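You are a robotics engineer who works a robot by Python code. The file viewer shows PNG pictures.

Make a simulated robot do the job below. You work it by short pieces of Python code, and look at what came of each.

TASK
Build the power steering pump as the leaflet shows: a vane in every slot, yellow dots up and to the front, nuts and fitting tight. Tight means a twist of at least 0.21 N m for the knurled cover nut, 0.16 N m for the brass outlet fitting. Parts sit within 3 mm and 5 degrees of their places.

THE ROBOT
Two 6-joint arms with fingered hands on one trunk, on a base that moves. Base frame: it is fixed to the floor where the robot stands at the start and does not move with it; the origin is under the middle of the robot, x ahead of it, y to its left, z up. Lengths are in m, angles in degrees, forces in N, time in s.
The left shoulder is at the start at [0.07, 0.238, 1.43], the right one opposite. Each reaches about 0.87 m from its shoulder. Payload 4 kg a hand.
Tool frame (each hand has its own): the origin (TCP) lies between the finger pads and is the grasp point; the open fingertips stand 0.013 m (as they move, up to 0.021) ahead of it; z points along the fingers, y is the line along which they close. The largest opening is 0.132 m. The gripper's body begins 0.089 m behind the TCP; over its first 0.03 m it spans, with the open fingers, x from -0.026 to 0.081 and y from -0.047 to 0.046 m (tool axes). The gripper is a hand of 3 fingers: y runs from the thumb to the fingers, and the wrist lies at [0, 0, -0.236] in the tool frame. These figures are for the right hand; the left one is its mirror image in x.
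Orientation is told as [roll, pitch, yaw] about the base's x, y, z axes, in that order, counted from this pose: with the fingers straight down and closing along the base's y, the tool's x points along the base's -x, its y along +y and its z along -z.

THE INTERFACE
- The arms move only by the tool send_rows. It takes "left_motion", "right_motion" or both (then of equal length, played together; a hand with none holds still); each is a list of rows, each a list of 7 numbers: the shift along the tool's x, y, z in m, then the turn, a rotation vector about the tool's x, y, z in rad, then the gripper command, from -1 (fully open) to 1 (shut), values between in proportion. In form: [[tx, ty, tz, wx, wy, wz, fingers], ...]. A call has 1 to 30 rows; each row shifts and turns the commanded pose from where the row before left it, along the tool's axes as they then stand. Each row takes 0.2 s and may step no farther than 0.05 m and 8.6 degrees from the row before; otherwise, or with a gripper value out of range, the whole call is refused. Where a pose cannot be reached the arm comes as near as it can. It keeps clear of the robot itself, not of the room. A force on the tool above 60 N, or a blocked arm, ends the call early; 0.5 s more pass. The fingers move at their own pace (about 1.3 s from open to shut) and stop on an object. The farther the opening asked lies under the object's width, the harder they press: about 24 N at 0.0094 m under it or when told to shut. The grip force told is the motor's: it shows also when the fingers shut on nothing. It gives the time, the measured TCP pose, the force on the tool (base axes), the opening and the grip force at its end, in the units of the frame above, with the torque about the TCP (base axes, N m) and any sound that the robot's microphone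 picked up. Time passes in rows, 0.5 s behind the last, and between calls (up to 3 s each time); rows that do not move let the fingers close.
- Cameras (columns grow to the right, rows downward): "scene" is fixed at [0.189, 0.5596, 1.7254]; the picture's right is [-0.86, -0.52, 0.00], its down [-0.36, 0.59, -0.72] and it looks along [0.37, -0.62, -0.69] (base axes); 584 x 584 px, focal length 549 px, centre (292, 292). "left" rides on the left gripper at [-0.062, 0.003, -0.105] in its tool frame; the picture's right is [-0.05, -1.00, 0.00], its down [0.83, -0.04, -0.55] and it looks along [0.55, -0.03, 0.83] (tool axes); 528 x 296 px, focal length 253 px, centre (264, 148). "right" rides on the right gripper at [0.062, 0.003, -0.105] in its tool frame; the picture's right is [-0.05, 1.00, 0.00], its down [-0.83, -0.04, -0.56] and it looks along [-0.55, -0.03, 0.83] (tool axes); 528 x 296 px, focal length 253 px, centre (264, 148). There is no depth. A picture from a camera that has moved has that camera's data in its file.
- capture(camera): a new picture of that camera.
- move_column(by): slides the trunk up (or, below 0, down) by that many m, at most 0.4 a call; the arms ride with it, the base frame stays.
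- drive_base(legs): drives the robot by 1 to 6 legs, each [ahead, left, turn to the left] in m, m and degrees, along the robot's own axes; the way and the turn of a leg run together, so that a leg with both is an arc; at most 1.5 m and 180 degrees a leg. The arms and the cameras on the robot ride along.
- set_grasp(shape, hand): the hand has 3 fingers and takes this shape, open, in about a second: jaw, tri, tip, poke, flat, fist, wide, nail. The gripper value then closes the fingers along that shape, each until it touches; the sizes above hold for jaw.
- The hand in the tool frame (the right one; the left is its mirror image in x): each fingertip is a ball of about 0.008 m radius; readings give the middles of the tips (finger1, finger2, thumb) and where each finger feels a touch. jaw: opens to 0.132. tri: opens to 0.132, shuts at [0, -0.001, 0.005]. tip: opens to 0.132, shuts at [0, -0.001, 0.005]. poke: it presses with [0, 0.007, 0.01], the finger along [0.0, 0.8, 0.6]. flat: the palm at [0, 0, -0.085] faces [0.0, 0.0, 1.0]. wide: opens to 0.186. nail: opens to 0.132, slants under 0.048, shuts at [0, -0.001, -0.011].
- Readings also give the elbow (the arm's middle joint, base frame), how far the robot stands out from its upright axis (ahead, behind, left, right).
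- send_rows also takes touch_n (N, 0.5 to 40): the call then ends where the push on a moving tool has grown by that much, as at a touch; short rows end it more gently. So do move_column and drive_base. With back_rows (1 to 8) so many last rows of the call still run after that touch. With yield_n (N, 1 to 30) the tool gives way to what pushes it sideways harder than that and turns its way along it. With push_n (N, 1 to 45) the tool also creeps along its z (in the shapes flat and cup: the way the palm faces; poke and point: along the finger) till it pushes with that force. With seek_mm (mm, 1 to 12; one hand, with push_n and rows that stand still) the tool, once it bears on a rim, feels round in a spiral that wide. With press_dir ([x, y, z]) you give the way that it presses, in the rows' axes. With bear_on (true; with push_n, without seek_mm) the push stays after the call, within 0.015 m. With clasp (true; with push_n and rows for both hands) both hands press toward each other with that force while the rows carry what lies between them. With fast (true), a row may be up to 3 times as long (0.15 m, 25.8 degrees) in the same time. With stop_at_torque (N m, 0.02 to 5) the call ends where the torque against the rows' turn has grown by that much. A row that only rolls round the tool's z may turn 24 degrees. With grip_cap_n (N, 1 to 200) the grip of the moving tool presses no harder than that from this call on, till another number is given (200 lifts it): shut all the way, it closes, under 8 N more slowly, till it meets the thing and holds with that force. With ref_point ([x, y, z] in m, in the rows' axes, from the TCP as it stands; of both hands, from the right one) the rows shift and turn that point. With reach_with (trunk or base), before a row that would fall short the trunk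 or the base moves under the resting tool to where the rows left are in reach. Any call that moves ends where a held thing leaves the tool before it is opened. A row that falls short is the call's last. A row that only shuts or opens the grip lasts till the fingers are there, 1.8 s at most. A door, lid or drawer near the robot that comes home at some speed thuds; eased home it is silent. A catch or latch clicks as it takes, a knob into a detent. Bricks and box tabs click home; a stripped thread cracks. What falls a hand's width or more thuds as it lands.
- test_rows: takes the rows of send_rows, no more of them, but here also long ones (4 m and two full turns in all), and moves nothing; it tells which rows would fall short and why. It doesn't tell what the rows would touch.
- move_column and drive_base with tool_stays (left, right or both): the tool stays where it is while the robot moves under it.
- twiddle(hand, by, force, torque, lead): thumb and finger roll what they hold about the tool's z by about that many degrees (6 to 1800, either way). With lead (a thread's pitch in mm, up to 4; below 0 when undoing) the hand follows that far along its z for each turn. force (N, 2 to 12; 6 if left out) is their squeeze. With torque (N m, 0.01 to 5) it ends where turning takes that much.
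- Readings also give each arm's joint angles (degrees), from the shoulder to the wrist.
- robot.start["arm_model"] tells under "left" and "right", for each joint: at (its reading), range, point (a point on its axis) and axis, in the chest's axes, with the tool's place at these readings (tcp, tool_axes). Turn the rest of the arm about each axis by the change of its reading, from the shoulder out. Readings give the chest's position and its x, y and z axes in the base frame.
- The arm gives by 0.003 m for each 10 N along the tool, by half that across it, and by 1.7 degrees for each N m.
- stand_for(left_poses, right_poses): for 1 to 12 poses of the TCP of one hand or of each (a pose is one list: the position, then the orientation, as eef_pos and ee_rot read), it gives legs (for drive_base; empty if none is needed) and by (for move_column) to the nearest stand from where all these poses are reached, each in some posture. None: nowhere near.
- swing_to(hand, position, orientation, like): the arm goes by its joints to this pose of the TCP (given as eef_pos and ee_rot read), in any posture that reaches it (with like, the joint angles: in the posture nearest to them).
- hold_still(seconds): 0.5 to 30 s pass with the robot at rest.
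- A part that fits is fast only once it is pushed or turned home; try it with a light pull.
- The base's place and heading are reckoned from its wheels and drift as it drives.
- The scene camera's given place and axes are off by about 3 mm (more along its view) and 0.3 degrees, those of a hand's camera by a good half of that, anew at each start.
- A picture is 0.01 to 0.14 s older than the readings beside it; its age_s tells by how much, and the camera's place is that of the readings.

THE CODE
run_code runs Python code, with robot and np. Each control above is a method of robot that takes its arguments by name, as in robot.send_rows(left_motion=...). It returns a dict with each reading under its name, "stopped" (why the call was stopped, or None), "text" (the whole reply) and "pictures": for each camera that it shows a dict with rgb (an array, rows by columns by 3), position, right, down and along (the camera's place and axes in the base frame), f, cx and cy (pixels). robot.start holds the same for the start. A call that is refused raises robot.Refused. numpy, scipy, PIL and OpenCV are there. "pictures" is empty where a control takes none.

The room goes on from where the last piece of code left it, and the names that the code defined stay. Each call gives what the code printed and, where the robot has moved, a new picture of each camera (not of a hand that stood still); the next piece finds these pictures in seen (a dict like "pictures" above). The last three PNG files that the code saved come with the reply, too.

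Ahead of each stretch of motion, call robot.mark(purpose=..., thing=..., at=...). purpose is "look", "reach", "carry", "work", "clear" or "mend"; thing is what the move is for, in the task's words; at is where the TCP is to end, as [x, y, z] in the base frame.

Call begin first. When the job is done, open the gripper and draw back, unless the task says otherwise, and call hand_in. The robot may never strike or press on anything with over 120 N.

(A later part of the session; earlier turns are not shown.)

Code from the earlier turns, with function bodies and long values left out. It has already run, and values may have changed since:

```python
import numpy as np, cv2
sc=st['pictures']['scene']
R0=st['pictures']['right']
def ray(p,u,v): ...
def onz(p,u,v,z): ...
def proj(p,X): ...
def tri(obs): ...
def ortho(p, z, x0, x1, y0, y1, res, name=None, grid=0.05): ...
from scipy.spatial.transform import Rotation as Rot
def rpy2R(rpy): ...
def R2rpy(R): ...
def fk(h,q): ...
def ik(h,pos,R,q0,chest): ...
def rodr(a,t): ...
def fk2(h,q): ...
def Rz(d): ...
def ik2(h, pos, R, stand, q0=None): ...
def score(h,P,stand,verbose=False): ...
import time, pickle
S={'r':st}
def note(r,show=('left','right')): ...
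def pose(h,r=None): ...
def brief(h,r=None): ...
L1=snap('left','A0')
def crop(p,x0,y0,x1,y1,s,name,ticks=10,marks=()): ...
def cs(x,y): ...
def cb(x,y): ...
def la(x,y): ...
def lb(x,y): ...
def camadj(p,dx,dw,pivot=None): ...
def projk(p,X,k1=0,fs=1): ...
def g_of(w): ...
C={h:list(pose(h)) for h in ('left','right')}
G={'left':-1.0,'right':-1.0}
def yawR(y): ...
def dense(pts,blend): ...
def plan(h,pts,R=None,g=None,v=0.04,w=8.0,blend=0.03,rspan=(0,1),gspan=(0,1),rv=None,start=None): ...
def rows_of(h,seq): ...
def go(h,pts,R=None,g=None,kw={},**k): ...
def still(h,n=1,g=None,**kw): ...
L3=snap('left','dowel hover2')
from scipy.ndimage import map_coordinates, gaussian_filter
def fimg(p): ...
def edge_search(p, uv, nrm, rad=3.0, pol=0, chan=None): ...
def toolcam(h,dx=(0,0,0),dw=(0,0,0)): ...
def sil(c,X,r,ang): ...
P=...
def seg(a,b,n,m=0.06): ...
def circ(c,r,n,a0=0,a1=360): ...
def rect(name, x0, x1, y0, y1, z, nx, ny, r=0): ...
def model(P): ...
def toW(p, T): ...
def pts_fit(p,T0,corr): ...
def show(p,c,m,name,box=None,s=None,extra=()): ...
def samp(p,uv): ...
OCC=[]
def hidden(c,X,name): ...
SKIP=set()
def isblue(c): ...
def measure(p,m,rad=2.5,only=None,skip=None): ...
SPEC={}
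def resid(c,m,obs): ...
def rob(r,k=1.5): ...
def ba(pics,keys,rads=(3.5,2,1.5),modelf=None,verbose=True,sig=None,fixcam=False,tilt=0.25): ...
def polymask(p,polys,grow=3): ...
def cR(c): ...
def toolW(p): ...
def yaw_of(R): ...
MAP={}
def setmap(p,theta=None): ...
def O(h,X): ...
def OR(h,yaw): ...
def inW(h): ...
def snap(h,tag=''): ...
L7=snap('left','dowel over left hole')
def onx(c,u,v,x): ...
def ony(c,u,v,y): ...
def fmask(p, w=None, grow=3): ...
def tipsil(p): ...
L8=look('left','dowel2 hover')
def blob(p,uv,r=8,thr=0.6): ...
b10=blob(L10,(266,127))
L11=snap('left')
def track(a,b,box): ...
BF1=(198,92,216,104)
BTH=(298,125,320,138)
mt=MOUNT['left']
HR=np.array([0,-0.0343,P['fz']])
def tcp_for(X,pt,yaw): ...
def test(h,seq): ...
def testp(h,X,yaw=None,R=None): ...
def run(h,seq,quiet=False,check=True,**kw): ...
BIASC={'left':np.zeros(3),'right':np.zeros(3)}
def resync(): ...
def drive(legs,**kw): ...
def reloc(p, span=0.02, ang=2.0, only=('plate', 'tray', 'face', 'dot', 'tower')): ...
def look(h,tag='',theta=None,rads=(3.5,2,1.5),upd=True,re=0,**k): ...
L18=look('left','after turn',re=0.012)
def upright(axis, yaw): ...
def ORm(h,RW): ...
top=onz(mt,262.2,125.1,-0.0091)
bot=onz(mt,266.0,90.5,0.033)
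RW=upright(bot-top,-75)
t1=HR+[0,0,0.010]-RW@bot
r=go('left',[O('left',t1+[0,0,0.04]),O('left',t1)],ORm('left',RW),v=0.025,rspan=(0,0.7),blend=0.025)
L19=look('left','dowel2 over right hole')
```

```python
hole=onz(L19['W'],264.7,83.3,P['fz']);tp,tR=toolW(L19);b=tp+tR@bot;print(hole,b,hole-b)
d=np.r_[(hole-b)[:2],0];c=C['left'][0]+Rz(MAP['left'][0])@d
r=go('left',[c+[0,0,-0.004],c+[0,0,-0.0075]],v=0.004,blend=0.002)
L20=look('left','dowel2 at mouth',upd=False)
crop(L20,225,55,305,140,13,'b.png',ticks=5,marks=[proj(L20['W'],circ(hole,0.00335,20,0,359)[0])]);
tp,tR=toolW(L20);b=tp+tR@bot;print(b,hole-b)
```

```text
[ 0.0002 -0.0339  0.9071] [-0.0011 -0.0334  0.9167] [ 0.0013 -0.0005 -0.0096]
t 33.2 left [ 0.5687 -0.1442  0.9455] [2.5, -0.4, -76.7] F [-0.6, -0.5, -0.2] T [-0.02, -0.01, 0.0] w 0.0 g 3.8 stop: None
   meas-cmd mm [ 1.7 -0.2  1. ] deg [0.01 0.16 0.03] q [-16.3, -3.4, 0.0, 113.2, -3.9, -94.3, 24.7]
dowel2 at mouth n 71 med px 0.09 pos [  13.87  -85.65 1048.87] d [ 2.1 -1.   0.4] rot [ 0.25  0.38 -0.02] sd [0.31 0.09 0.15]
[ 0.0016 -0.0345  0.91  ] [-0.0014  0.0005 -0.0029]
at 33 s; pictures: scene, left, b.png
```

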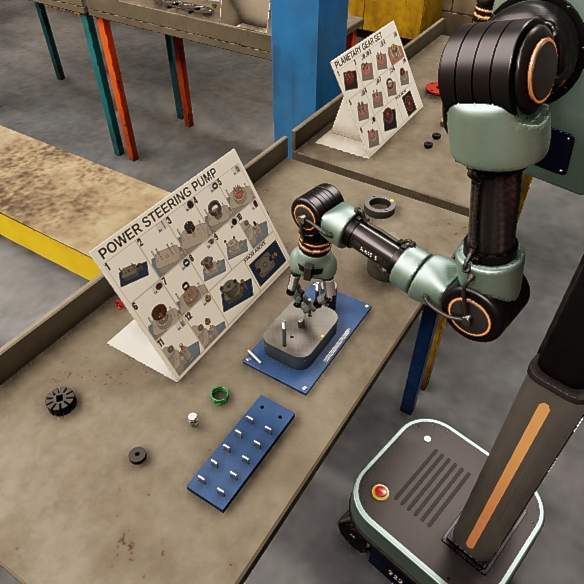

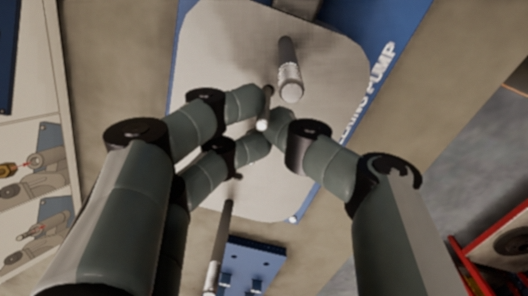

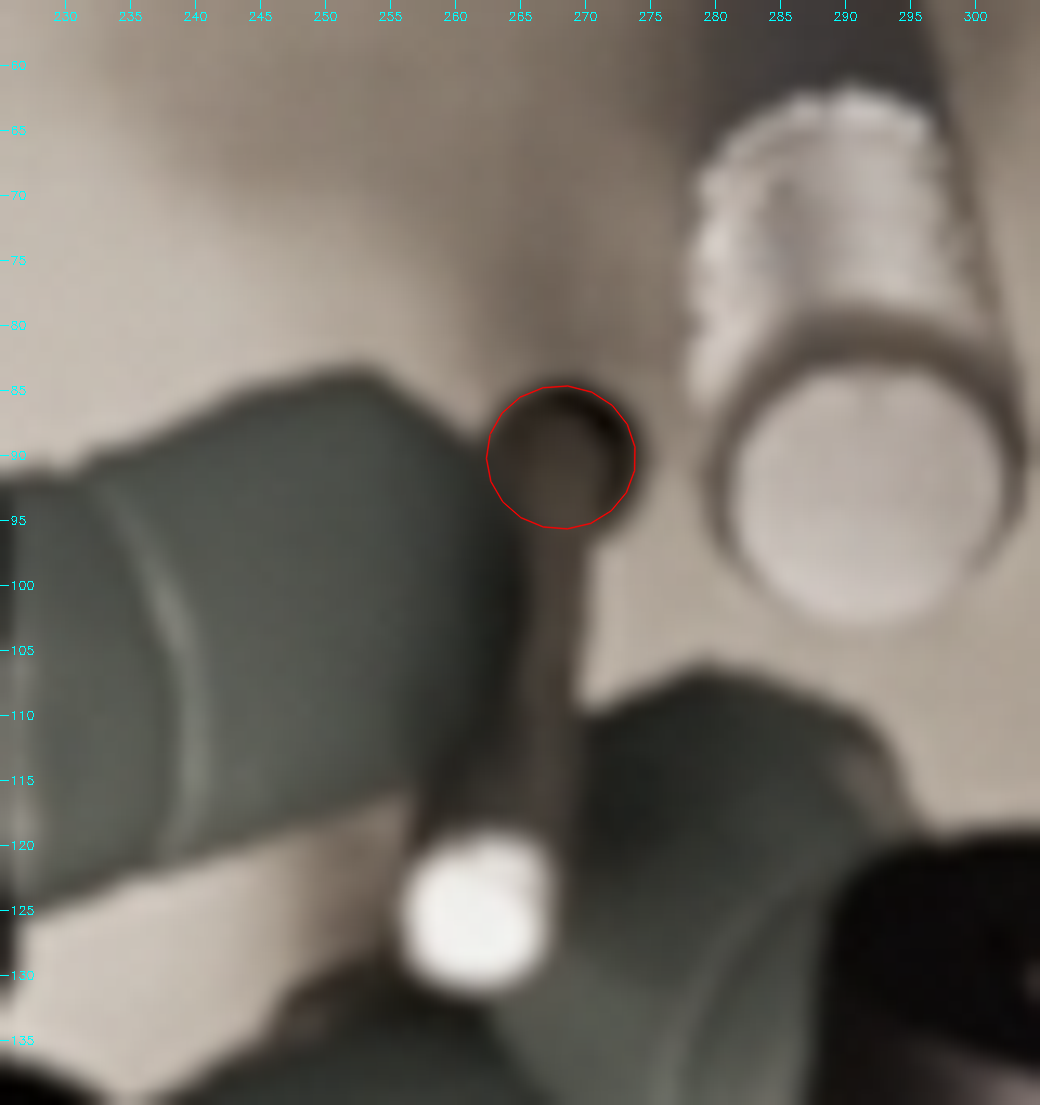

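```python
d=np.r_[(hole-b)[:2],0];c=C['left'][0]+Rz(MAP['left'][0])@d
r=run('left',plan('left',[c])+[(c,C['left'][1],1.0)])
L21=look('left','dowel2 at mouth',upd=False)
tp,tR=toolW(L21);b=tp+tR@bot;print(b,hole-b)
if np.linalg.norm((hole-b)[:2])<0.0007:
    robot.mark(purpose='carry',thing='dowel',at=list(c+[0,0,-0.017]))
    r=go('left',[c+[0,0,-0.019]],v=0.002,kw=dict(touch_n=2.0))
    L22=look('left','dowel2 in',upd=False);tp,tR=toolW(L22);print(tp+tR@bot,blob(L22,b10),r.get('left_touch'))
    crop(L22,225,55,305,140,13,'b.png',ticks=5,marks=[proj(L22['W'],circ(hole,0.00335,20,0,359)[0])]);
```

```text
t 34.2 left [ 0.5668 -0.1436  0.945 ] [2.5, -0.4, -76.7] F [-0.1, 0.4, -0.2] T [0.01, 0.02, 0.0] w 0.0 g 3.8 stop: None
   meas-cmd mm [ 1.2 -0.2  0.5] deg [0.01 0.16 0.03] q [-16.6, -3.4, 0.0, 113.4, -3.9, -94.2, 24.7]
dowel2 at mouth n 69 med px 0.12 pos [  11.83  -85.28 1048.77] d [ 1.4 -1.1  0.3] rot [ 0.24  0.34 -0.03] sd [0.34 0.09 0.18]
[-0.0003 -0.0341  0.9098] [ 0.0005  0.0002 -0.0028]
t 36.9 left [ 0.5655 -0.1436  0.9294] [2.5, -0.4, -76.7] F [-0.6, 1.3, -0.7] T [0.0, -0.02, -0.01] w 0.0 g 4.1 stop: stopped in row 11 (left hand): the force on the tool changed by as much as was asked; the commanded pose now lies on the row's line, as far along as the tool got
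   meas-cmd mm [ 1.  -0.1  0.4] deg [0.01 0.16 0.03] q [-16.7, -3.5, 0.0, 110.7, -4.0, -91.4, 24.8]
    ["stopped in row 11 (left hand): the force on the tool changed by as much as was asked; the commanded pose now lies on the row's line, as far along as the tool got"]
dowel2 in n 54 med px 0.13 pos [  11.47  -86.39 1033.26] d [ 2.1 -2.1  0.3] rot [ 0.2   0.42 -0.  ] sd [0.29 0.08 0.16]
[-0.0009 -0.0353  0.8943] [262.297  125.2113] [[-0.0073, 0.0038, 0.0055], None, [-0.0032, -0.0005, 0.0038]]
at 37 s; pictures: scene, left, b.png
```

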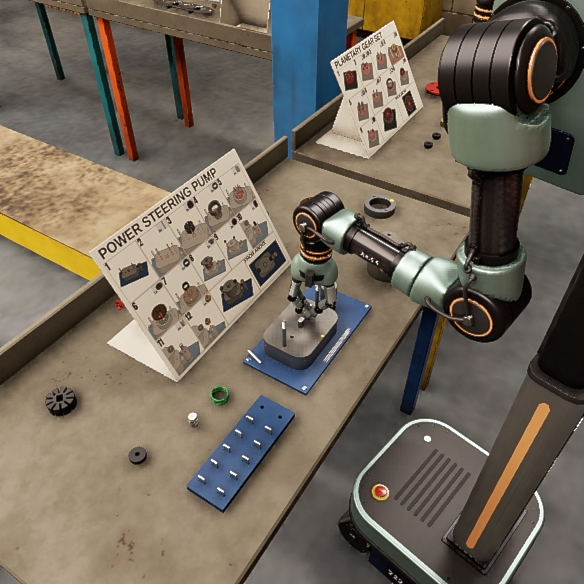

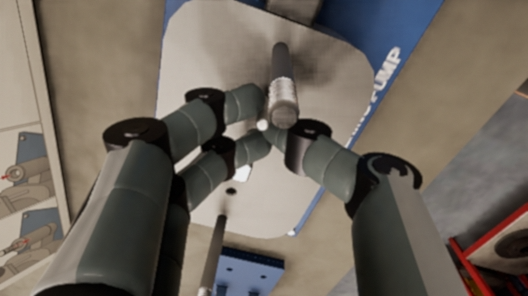

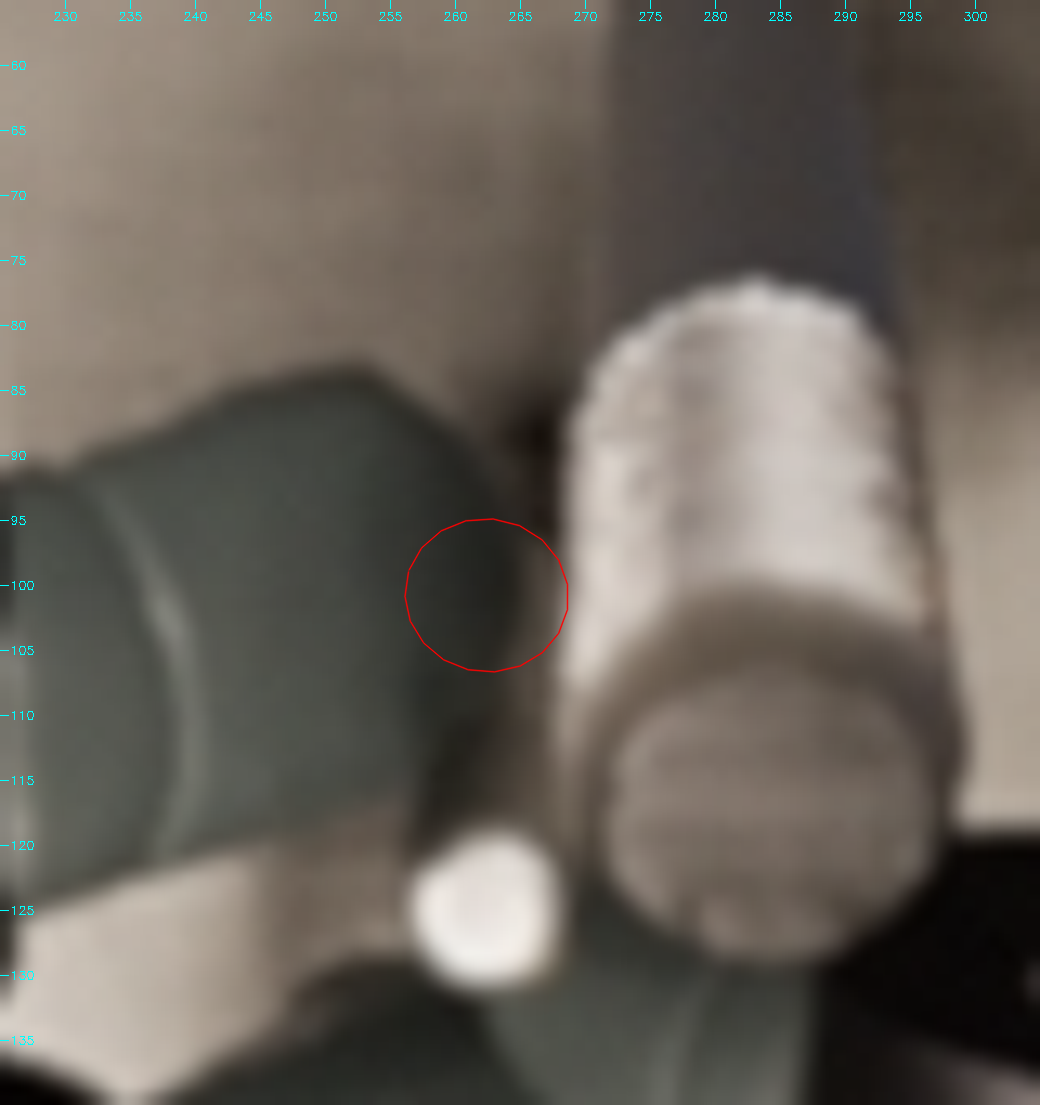

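```python
robot.mark(purpose='work',thing='dowel',at=list(C['left'][0]+[0,0,-0.002]))
r=go('left',[C['left'][0]+[0.0003,0.0005,-0.004]],v=0.001,kw=dict(touch_n=4.0))
L23=look('left','dowel2 pressed',upd=False);tp,tR=toolW(L23);print(tp,tp+tR@bot,blob(L23,b10),r.get('left_touch'))
```

```text
t 38.4 left [ 0.5656 -0.1431  0.9271] [2.5, -0.4, -76.7] F [0.3, 0.1, 2.8] T [0.03, -0.01, -0.01] w 0.0 g 4.1 stop: None
   meas-cmd mm [ 0.8 -0.1  2.1] deg [0.01 0.16 0.03] q [-16.8, -3.3, 0.0, 110.2, -3.8, -90.8, 24.9]
dowel2 pressed n 51 med px 0.11 pos [  10.86  -85.69 1030.41] d [ 1.3 -1.9  1.4] rot [0.17 0.36 0.01] sd [0.29 0.08 0.16]
[-0.0033 -0.0285  0.9244] [-0.0014 -0.0347  0.8914] [261.5162 130.3002] [[-0.0077, 0.0039, 0.0046], None, [-0.0025, -0.0012, 0.0039]]
at 38 s; pictures: scene, left
```

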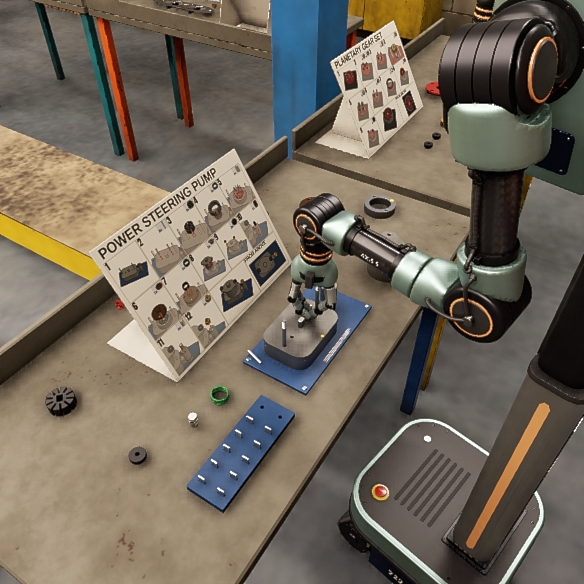

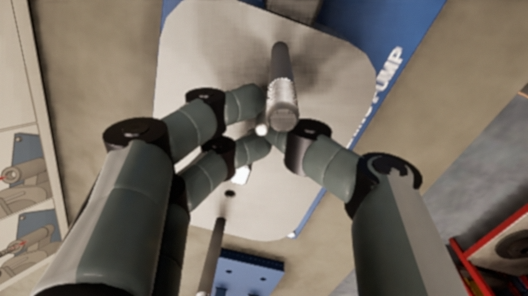

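```python
robot.mark(purpose='clear',thing='dowel',at=list(C['left'][0]+[0,0.004,0.07]))
c=C['left'][0]
r=run('left',[(c,C['left'][1],g_of(0.02))]*2+plan('left',[c+[0,0,0.035],c+[0,0.004,0.075]],OR('left',-75),v=0.025,rspan=(0.4,1))[:0])
L24=look('left','dowel2 released',upd=False)
r=go('left',[c+[0,0,0.035],c+[0,0.002,0.08]],OR('left',-75),v=0.025,rspan=(0.4,1))
L25=look('left','above dowel2');S6=snap('scene')
crop(L24,225,55,305,160,10,'a.png',ticks=5);show(L25,L25['W'],model(P),'b.png',(130,0,400,200));crop(S6,270,280,340,350,14,'c.png');
```

```text
t 40.6 left [ 0.5649 -0.1433  0.9242] [2.5, -0.4, -76.7] F [0.4, 0.1, 0.2] T [-0.02, 0.02, 0.04] w 0.0201 g 0.2 stop: None
   meas-cmd mm [ 0.1 -0.3 -0.8] deg [0.01 0.16 0.03] q [-16.9, -3.1, 0.0, 110.1, -3.6, -90.6, 25.0]
dowel2 released n 54 med px 0.10 pos [  10.7   -84.81 1029.17] d [ 1.1 -1.   0.2] rot [0.18 0.43 0.02] sd [0.23 0.08 0.13]
t 42.1 left [ 0.5664 -0.1387  1.0051] [0.0, -0.2, -76.6] F [0.6, 0.9, -1.1] T [0.02, 0.0, 0.02] w 0.0201 g 0.0 stop: None
   meas-cmd mm [1.6 2.3 0.1] deg [-0.19 -0.05  0.15] q [-13.7, -1.8, 0.0, 122.2, -1.7, -108.4, 25.1]
above dowel2 n 173 med px 0.14 pos [  16.6   -80.51 1109.04] d [2.4 0.4 0.3] rot [ 0.35  0.5  -0.12] sd [0.43 0.14 0.22]
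tool in W [  -2.37  -23.79 1003.55] [ -0.39   0.27 -74.98] map -1.77 [ 567.89 -117.32    1.44]
at 42 s; pictures: scene, left, a.png, b.png, c.png
```

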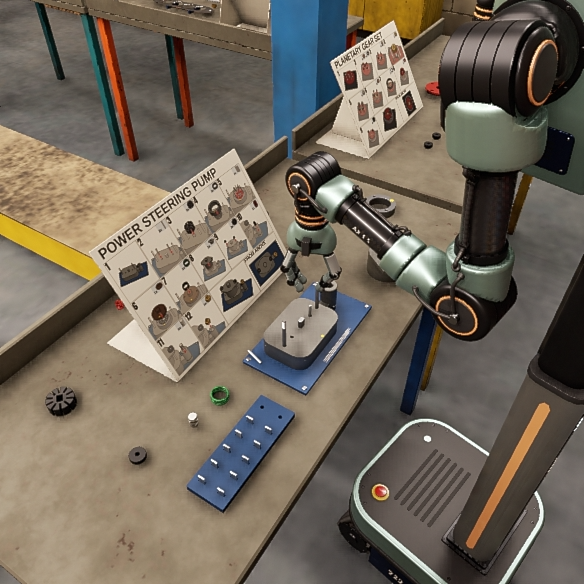

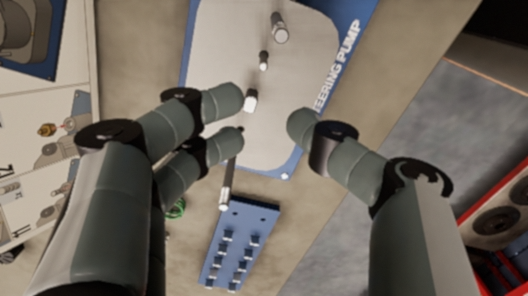

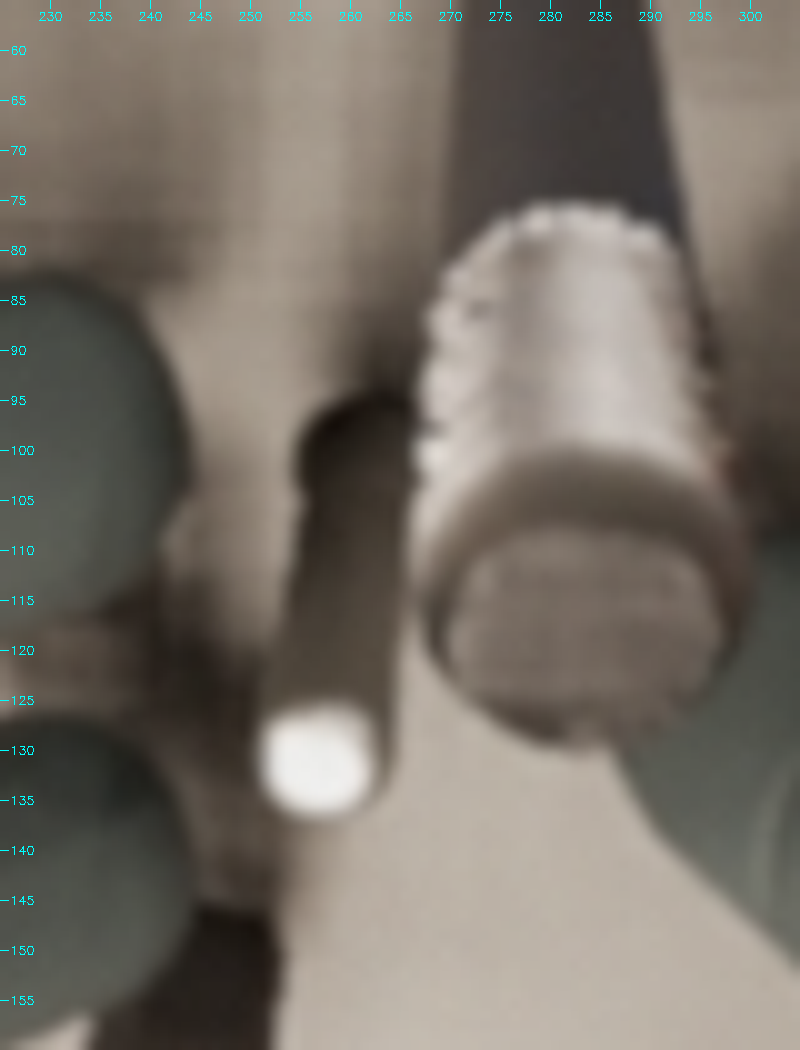

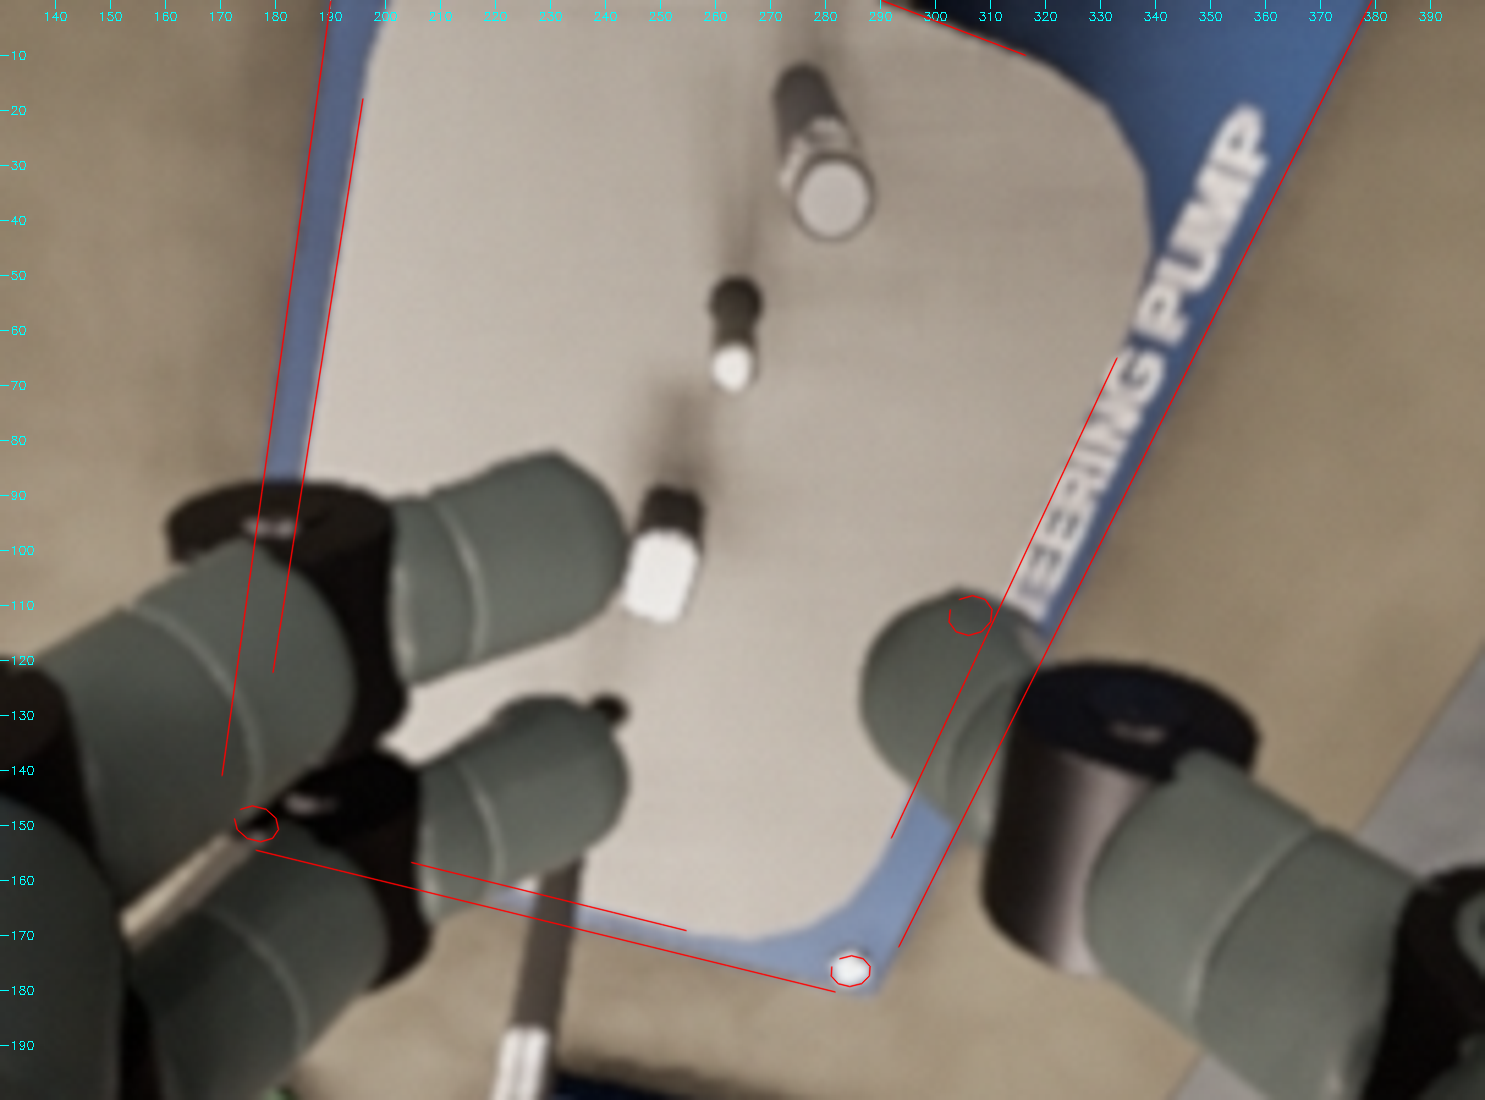

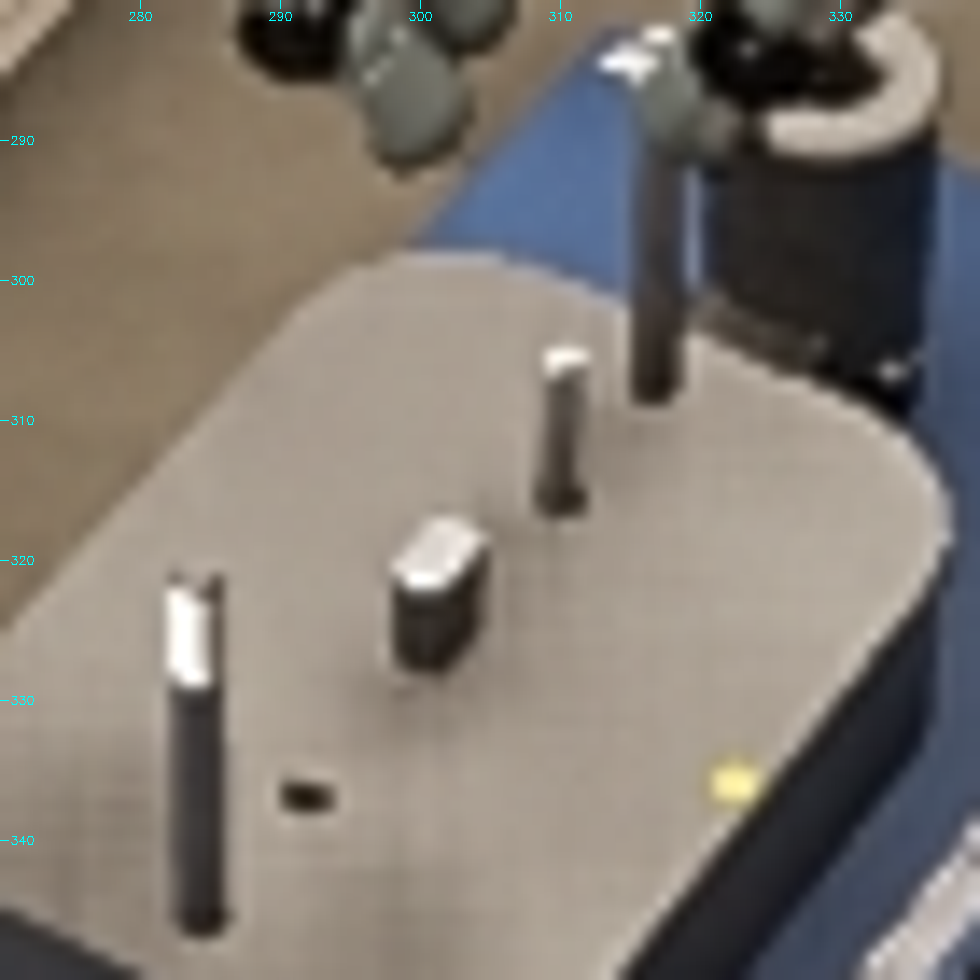

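```python
def model(P):
    m={}
    m.update(rect('plate',P['px0'],P['px1'],P['py0'],P['py1'],P['pz'],16,28))
    m.update(rect('tray',P['tx0'],P['tx1'],P['ty0'],P['ty1'],P['tz'],10,22))
    m.update(rect('face',P['fx0'],P['fx1'],P['fy0'],P['fy1'],P['fz'],12,16,P['fr']))
    r=P['fr']
    for k,(x,y,a) in dict(cFL=(P['fx1']-r,P['fy1']-r,0),cNL=(P['fx0']+r,P['fy1']-r,90),cNR=(P['fx0']+r,P['fy0']+r,180),cFR=(P['fx1']-r,P['fy0']+r,270)).items():
        m['face'+k]=circ((x,y,P['fz']),r-0.0002,6,a+8,a+82)
    m['dot']=circ((P['dotx'],P['doty'],P['fz']),P.get('dotr',0.0035),10)
    m['towerO']=circ((P['twx'],P['twy'],P['twz']),P['twR'],24);m['towerI']=circ((P['twx'],P['twy'],P['twz']),P['twr'],14)
    for j,k in enumerate(('N','F')):
        for i in range(5):
            x=P['vx%d'%j];y=P['vy0']+0.034*i;l=P['vl'];t=P['vt'];z=P['vz']
            r_=[seg((x-l,y+1e-4,z),(x-l,y-1e-4,z),1),seg((x-l,y-t,z),(x+l,y-t,z),3,.25),seg((x+l,y-1e-4,z),(x+l,y+1e-4,z),1),seg((x+l,y+t,z),(x-l,y+t,z),3,.25)]
            m['vane%s%d'%(k,i)]=(np.concatenate([a[0] for a in r_]),np.concatenate([a[1] for a in r_]))
        m['dowel'+k]=circ((P['vx%d'%j],P['dy'],P['dz']),P.get('dr',0.003),8)
        m['thole'+k]=circ((P['vx%d'%j],P['dy'],P['tz']),P['thr'],8)
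    for k,(x,y) in dict(NL=(P['px0']+P['scin'],P['py1']-P['scin']),FL=(P['px1']-P['scin'],P['py1']-P['scin']),NR=(P['px0']+P['scin'],P['py0']+P['scin']),FR=(P['px1']-P['scin'],P['py0']+P['scin'])).items():
        m['screw'+k]=circ((x,y,P['scz']),P.get('scr',0.0045),10)
    for k,s in (('L',1),('R',-1)):
        m['hole'+k]=circ((P['cx'],P['cy']+s*P['hy'],P['fz']),P['hr'],8)
        m['stud'+k]=circ((P['cx'],P['cy']+s*P['sy'],P['sz']),P['sr'],10)
    for f in EXTRA.values(): m.update(f(P))
    return m
EXTRA={}
P.update(cx=0.0,cy=0.0008,hy=0.035,sy=0.062,sz=0.9785,hr=0.0034,sr=0.003,thr=0.0035,dotr=0.0035,scr=0.0045)
SPEC.update(hole=(1,None,0.1,2),thole=(1,None,0.06,2),stud=(-1,None,0.08,3))
def hidden(c,X,name):
    t=np.linspace(0.004,0.25,120)[None,:,None];d=c['position']-X;d/=np.linalg.norm(d,axis=1)[:,None]
    Q=X[:,None,:]+t*d[:,None,:];h=np.zeros(len(X),bool);m=0.002
    if name.startswith(('plate','screw','tray','thole','vane','part')):
        ax=np.maximum(np.abs(Q[...,0])-(P['fx1']-P['fr']),0);ay=np.maximum(np.abs(Q[...,1])-(P['fy1']-P['fr']),0)
        h|=((np.hypot(ax,ay)<P['fr']+m)&(Q[...,2]<P['fz']+m)).any(1)
    oc=[o[1:] for o in OCC if not name.startswith(o[0])]
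    if not name.startswith('stud'): oc+=[(0,P['cy']+P['sy'],0.004,0.9,P['sz']),(0,P['cy']-P['sy'],0.004,0.9,P['sz'])]
    if not name.startswith('tower'): oc.append((P['twx'],P['twy'],P['twR'],0.86,P['twz']))
    for cx,cy,r,z0,z1 in oc:
        h|=((np.hypot(Q[...,0]-cx,Q[...,1]-cy)<r+m)&(Q[...,2]<z1+m)&(Q[...,2]>z0)).any(1)
    return h
for p in (sc,L1,L3,R0): p['skip']={'tholeN','tholeF'}
for p in (L7,L8): p['skip']={'dowelN','tholeF'}
L7['skip'].add('holeL')
for p in (L18,L19): p['skip']={'dowelN','dowelF','holeR'}
SKIP.add('holeR');L25['skip']=set(SKIP);L24['skip']=set(SKIP)
sc['skip']|={'studL','studR','holeL','holeR'};R0['skip']|={'studL','studR','holeL','holeR'};L1['skip']|={'holeL','holeR'}
KEYS=['pz','px0','px1','py0','py1','tx0','tx1','ty0','ty1','fz','fx0','fx1','fy0','fy1','fr','dotx','doty','dotr','scz','scin','scr','vz','vl','vt','dy','dz','twx','twy','twz','twR','twr','vx1','cx','cy','hy','sy','sz','hr','sr','thr']
t0=time.time();BAP=[sc,L1,L3,R0,L7,L8,L18,L19,L24,L25];ba(BAP,KEYS,rads=(2.5,1.5),tilt=0.4);print(time.time()-t0)
print('dowel top',tri([(sc['W'],270+565/14,280+360/14),(L25['W'],263.3,66.6),(L24['W'],257.3,130.7)]))
show(L25,L25['W'],model(P),'b.png',(130,0,400,296));
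```

```text
{'pz': (np.float64(867.54), np.float64(0.17)), 'px0': (np.float64(-80.47), np.float64(0.11)), 'px1': (np.float64(68.7), np.float64(0.21)), 'py0': (np.float64(-165.48), np.float64(0.55)), 'py1': (np.float64(113.22), np.float64(0.18)), 'tx0': (np.float64(-88.39), np.float64(0.07)), 'tx1': (np.float64(-11.83), np.float64(0.1)), 'ty0': (np.float64(162.91), np.float64(0.12)), 'ty1': (np.float64(379.61), np.float64(0.18)), 'fz': (np.float64(907.54), np.float64(0.12)), 'fx0': (np.float64(-54.13), np.float64(0.1)), 'fx1': (np.float64(54.14), np.float64(0.19)), 'fy0': (np.float64(-73.82), np.float64(0.38)), 'fy1': (np.float64(76.3), np.float64(0.21)), 'fr': (np.float64(26.49), np.float64(0.14)), 'dotx': (np.float64(-50.45), np.float64(0.12)), 'doty': (np.float64(1.36), np.float64(0.29)), 'dotr': (np.float64(2.96), np.float64(0.04)), 'scz': (np.float64(869.7), np.float64(0.19)), 'scin': (np.float64(8.76), np.float64(0.09)), 'scr': (np.float64(3.72), np.float64(0.08)), 'vz': (np.float64(886.26), np.float64(0.1)), 'vl': (np.float64(6.11), np.float64(0.06)), 'vt': (np.float64(1.59), np.float64(0.04)), 'dy': (np.float64(185.6), np.float64(0.12)), 'dz': (np.float64(907.55), np.float64(0.23)), 'twx': (np.float64(0.14), np.float64(0.24)), 'twy': (np.float64(-109.72), np.float64(0.44)), 'twz': (np.float64(933.08), np.float64(0.26)), 'twR': (np.float64(17.36), np.float64(0.09)), 'twr': (np.float64(7.92), np.float64(0.12)), 'vx1': (np.float64(-29.96), np.float64(0.09)), 'cx': (np.float64(-0.01), np.float64(0.15)), 'cy': (np.float64(1.21), np.float64(0.28)), 'hy': (np.float64(34.6), np.float64(0.17)), 'sy': (np.float64(61.89), np.float64(0.11)), 'sz': (np.float64(978.88), np.float64(0.18)), 'hr': (np.float64(3.46), np.float64(0.09)), 'sr': (np.float64(2.88), np.float64(0.02)), 'thr':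 (np.float64(3.03), np.float64(0.05))}
scene n 347 med px 0.08 pos [-397.61  650.35 1727.22] d [-4.  -2.6  0.6] rot [ 0.15 -0.14  0.18] sd [1.59 1.21 1.78]
A0 n 244 med px 0.10 pos [  89.65  245.27 1149.22] d [ 0.8 -0.4 -1.5] rot [ 0.01  0.18 -0.15] sd [0.37 0.52 0.32]
dowel hover2 n 123 med px 0.13 pos [  -8.76  190.   1050.97] d [ 0.2  1.6 -0.7] rot [-0.08 -0.01 -0.16] sd [0.31 0.26 0.22]
 n 124 med px 0.08 pos [-262.28 -223.11 1247.72] d [-0.2  3.2  3. ] rot [-0.19  0.44 -0.19] sd [0.99 1.06 1.28]
dowel over left hole n 196 med px 0.11 pos [   3.29  -32.37 1091.03] d [ 0.7 -1.   0.3] rot [ 0.16  0.22 -0.02] sd [0.27 0.32 0.36]
dowel2 hover n 119 med px 0.10 pos [ -26.61  130.12 1034.43] d [ 0.4 -2.  -1.4] rot [0.2  0.18 0.1 ] sd [0.47 0.2  0.37]
after turn n 160 med px 0.13 pos [  -0.58  -34.6  1115.55] d [ 0.4 -0.7  0.7] rot [ 0.09  0.15 -0.37] sd [0.41 0.34 0.41]
dowel2 over right hole n 122 med px 0.10 pos [  10.77  -83.8  1056.39] d [-0.5  1.   0.1] rot [0.12 0.09 0.18] sd [0.22 0.4  0.32]
dowel2 released n 88 med px 0.07 pos [  10.    -84.16 1029.79] d [ 0.4 -0.4  0.8] rot [0.08 0.13 0.08] sd [0.21 0.4  0.29]
above dowel2 n 223 med px 0.12 pos [  15.17  -79.85 1110.07] d [1.  1.1 1.3] rot [ 0.25  0.09 -0.05] sd [0.28 0.38 0.39]
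62.660191774368286
dowel top (array([ 0.    , -0.0329,  0.9373]), [array([-0.2, -0. ]), array([0.4, 0.2]), array([ 0.5, -0.4])])
at 42 s; pictures: b.png
```

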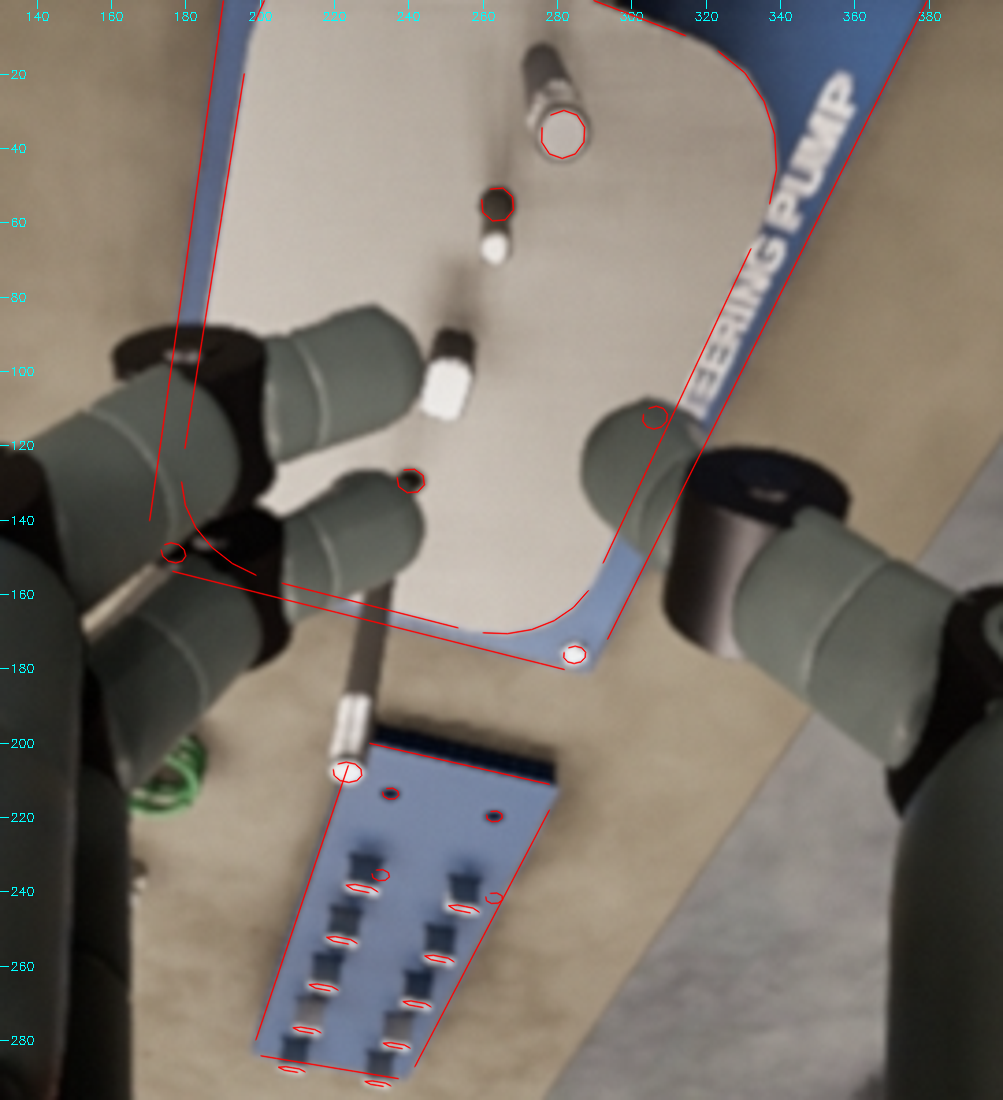

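```python
OCC.append(('dwl',0,-0.0334,0.003,0.9,0.9373))
setmap(L25,theta=-1.75)
a=onz(sc['W'],248.2,350.4,0.8705);b=onz(sc['W'],260.4,362.5,0.8705);print(a,b)
robot.mark(purpose='mend',thing='dowel',at=list(O('left',(0.059,0.091,0.88))))
r=note(robot.set_grasp(shape='nail',hand='left'));print(r['left_fingertips'],r['left_grip_width']);G['left']=-1.0
r=go('left',[O('left',(0.05,0.06,1.015)),O('left',(0.062,0.093,0.99)),O('left',(0.062,0.093,0.94))],OR('left',15),g_of(0.024),rspan=(0,0.7),gspan=(0,0.05))
print(r['left_fingertips'])
L26=look('left','over fallen dowel');S7=snap('scene')
show(L26,L26['W'],model(P),'a.png',(130,0,400,200),extra=tipsil(L26));crop(S7,215,270,305,380,9,'b.png');
```

```text
tool in W [  -3.12  -23.35 1004.33] [ -0.02   0.06 -74.91] map -1.75 [ 568.62 -117.79    0.65]
[0.0733 0.0869 0.8705] [0.0343 0.0994 0.8705]
[[-0.0126, 0.0716, 0.006], [0.0113, 0.0716, 0.006], [-0.0005, -0.0739, 0.0047]] 0.1317
t 46.2 left [ 0.6338 -0.0252  0.9402] [-0.4, 0.2, 13.1] F [0.5, -0.3, 0.2] T [-0.04, 0.03, 0.02] w 0.0245 g 0.1 stop: None
   meas-cmd mm [ 0.4  1.5 -0.5] deg [-0.44  0.1  -0.15] q [-8.3, 24.5, 0.0, 100.8, 24.6, -91.4, 120.4]
[[-0.013, 0.0197, -0.0111], [0.0122, 0.0195, -0.0108], [0.0006, -0.0217, -0.0124]]
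over fallen dowel n 103 med px 0.22 pos [ 117.39  110.33 1043.78] d [-1.3 -1.5 -1.8] rot [-0.08  0.21  0.09] sd [0.24 0.11 0.24]
tool in W [ 60.39  91.32 938.44] [-0.42  0.42 14.94] map -1.69 [ 570.38 -116.23    2.21]
at 46 s; pictures: scene, left, a.png, b.png
```

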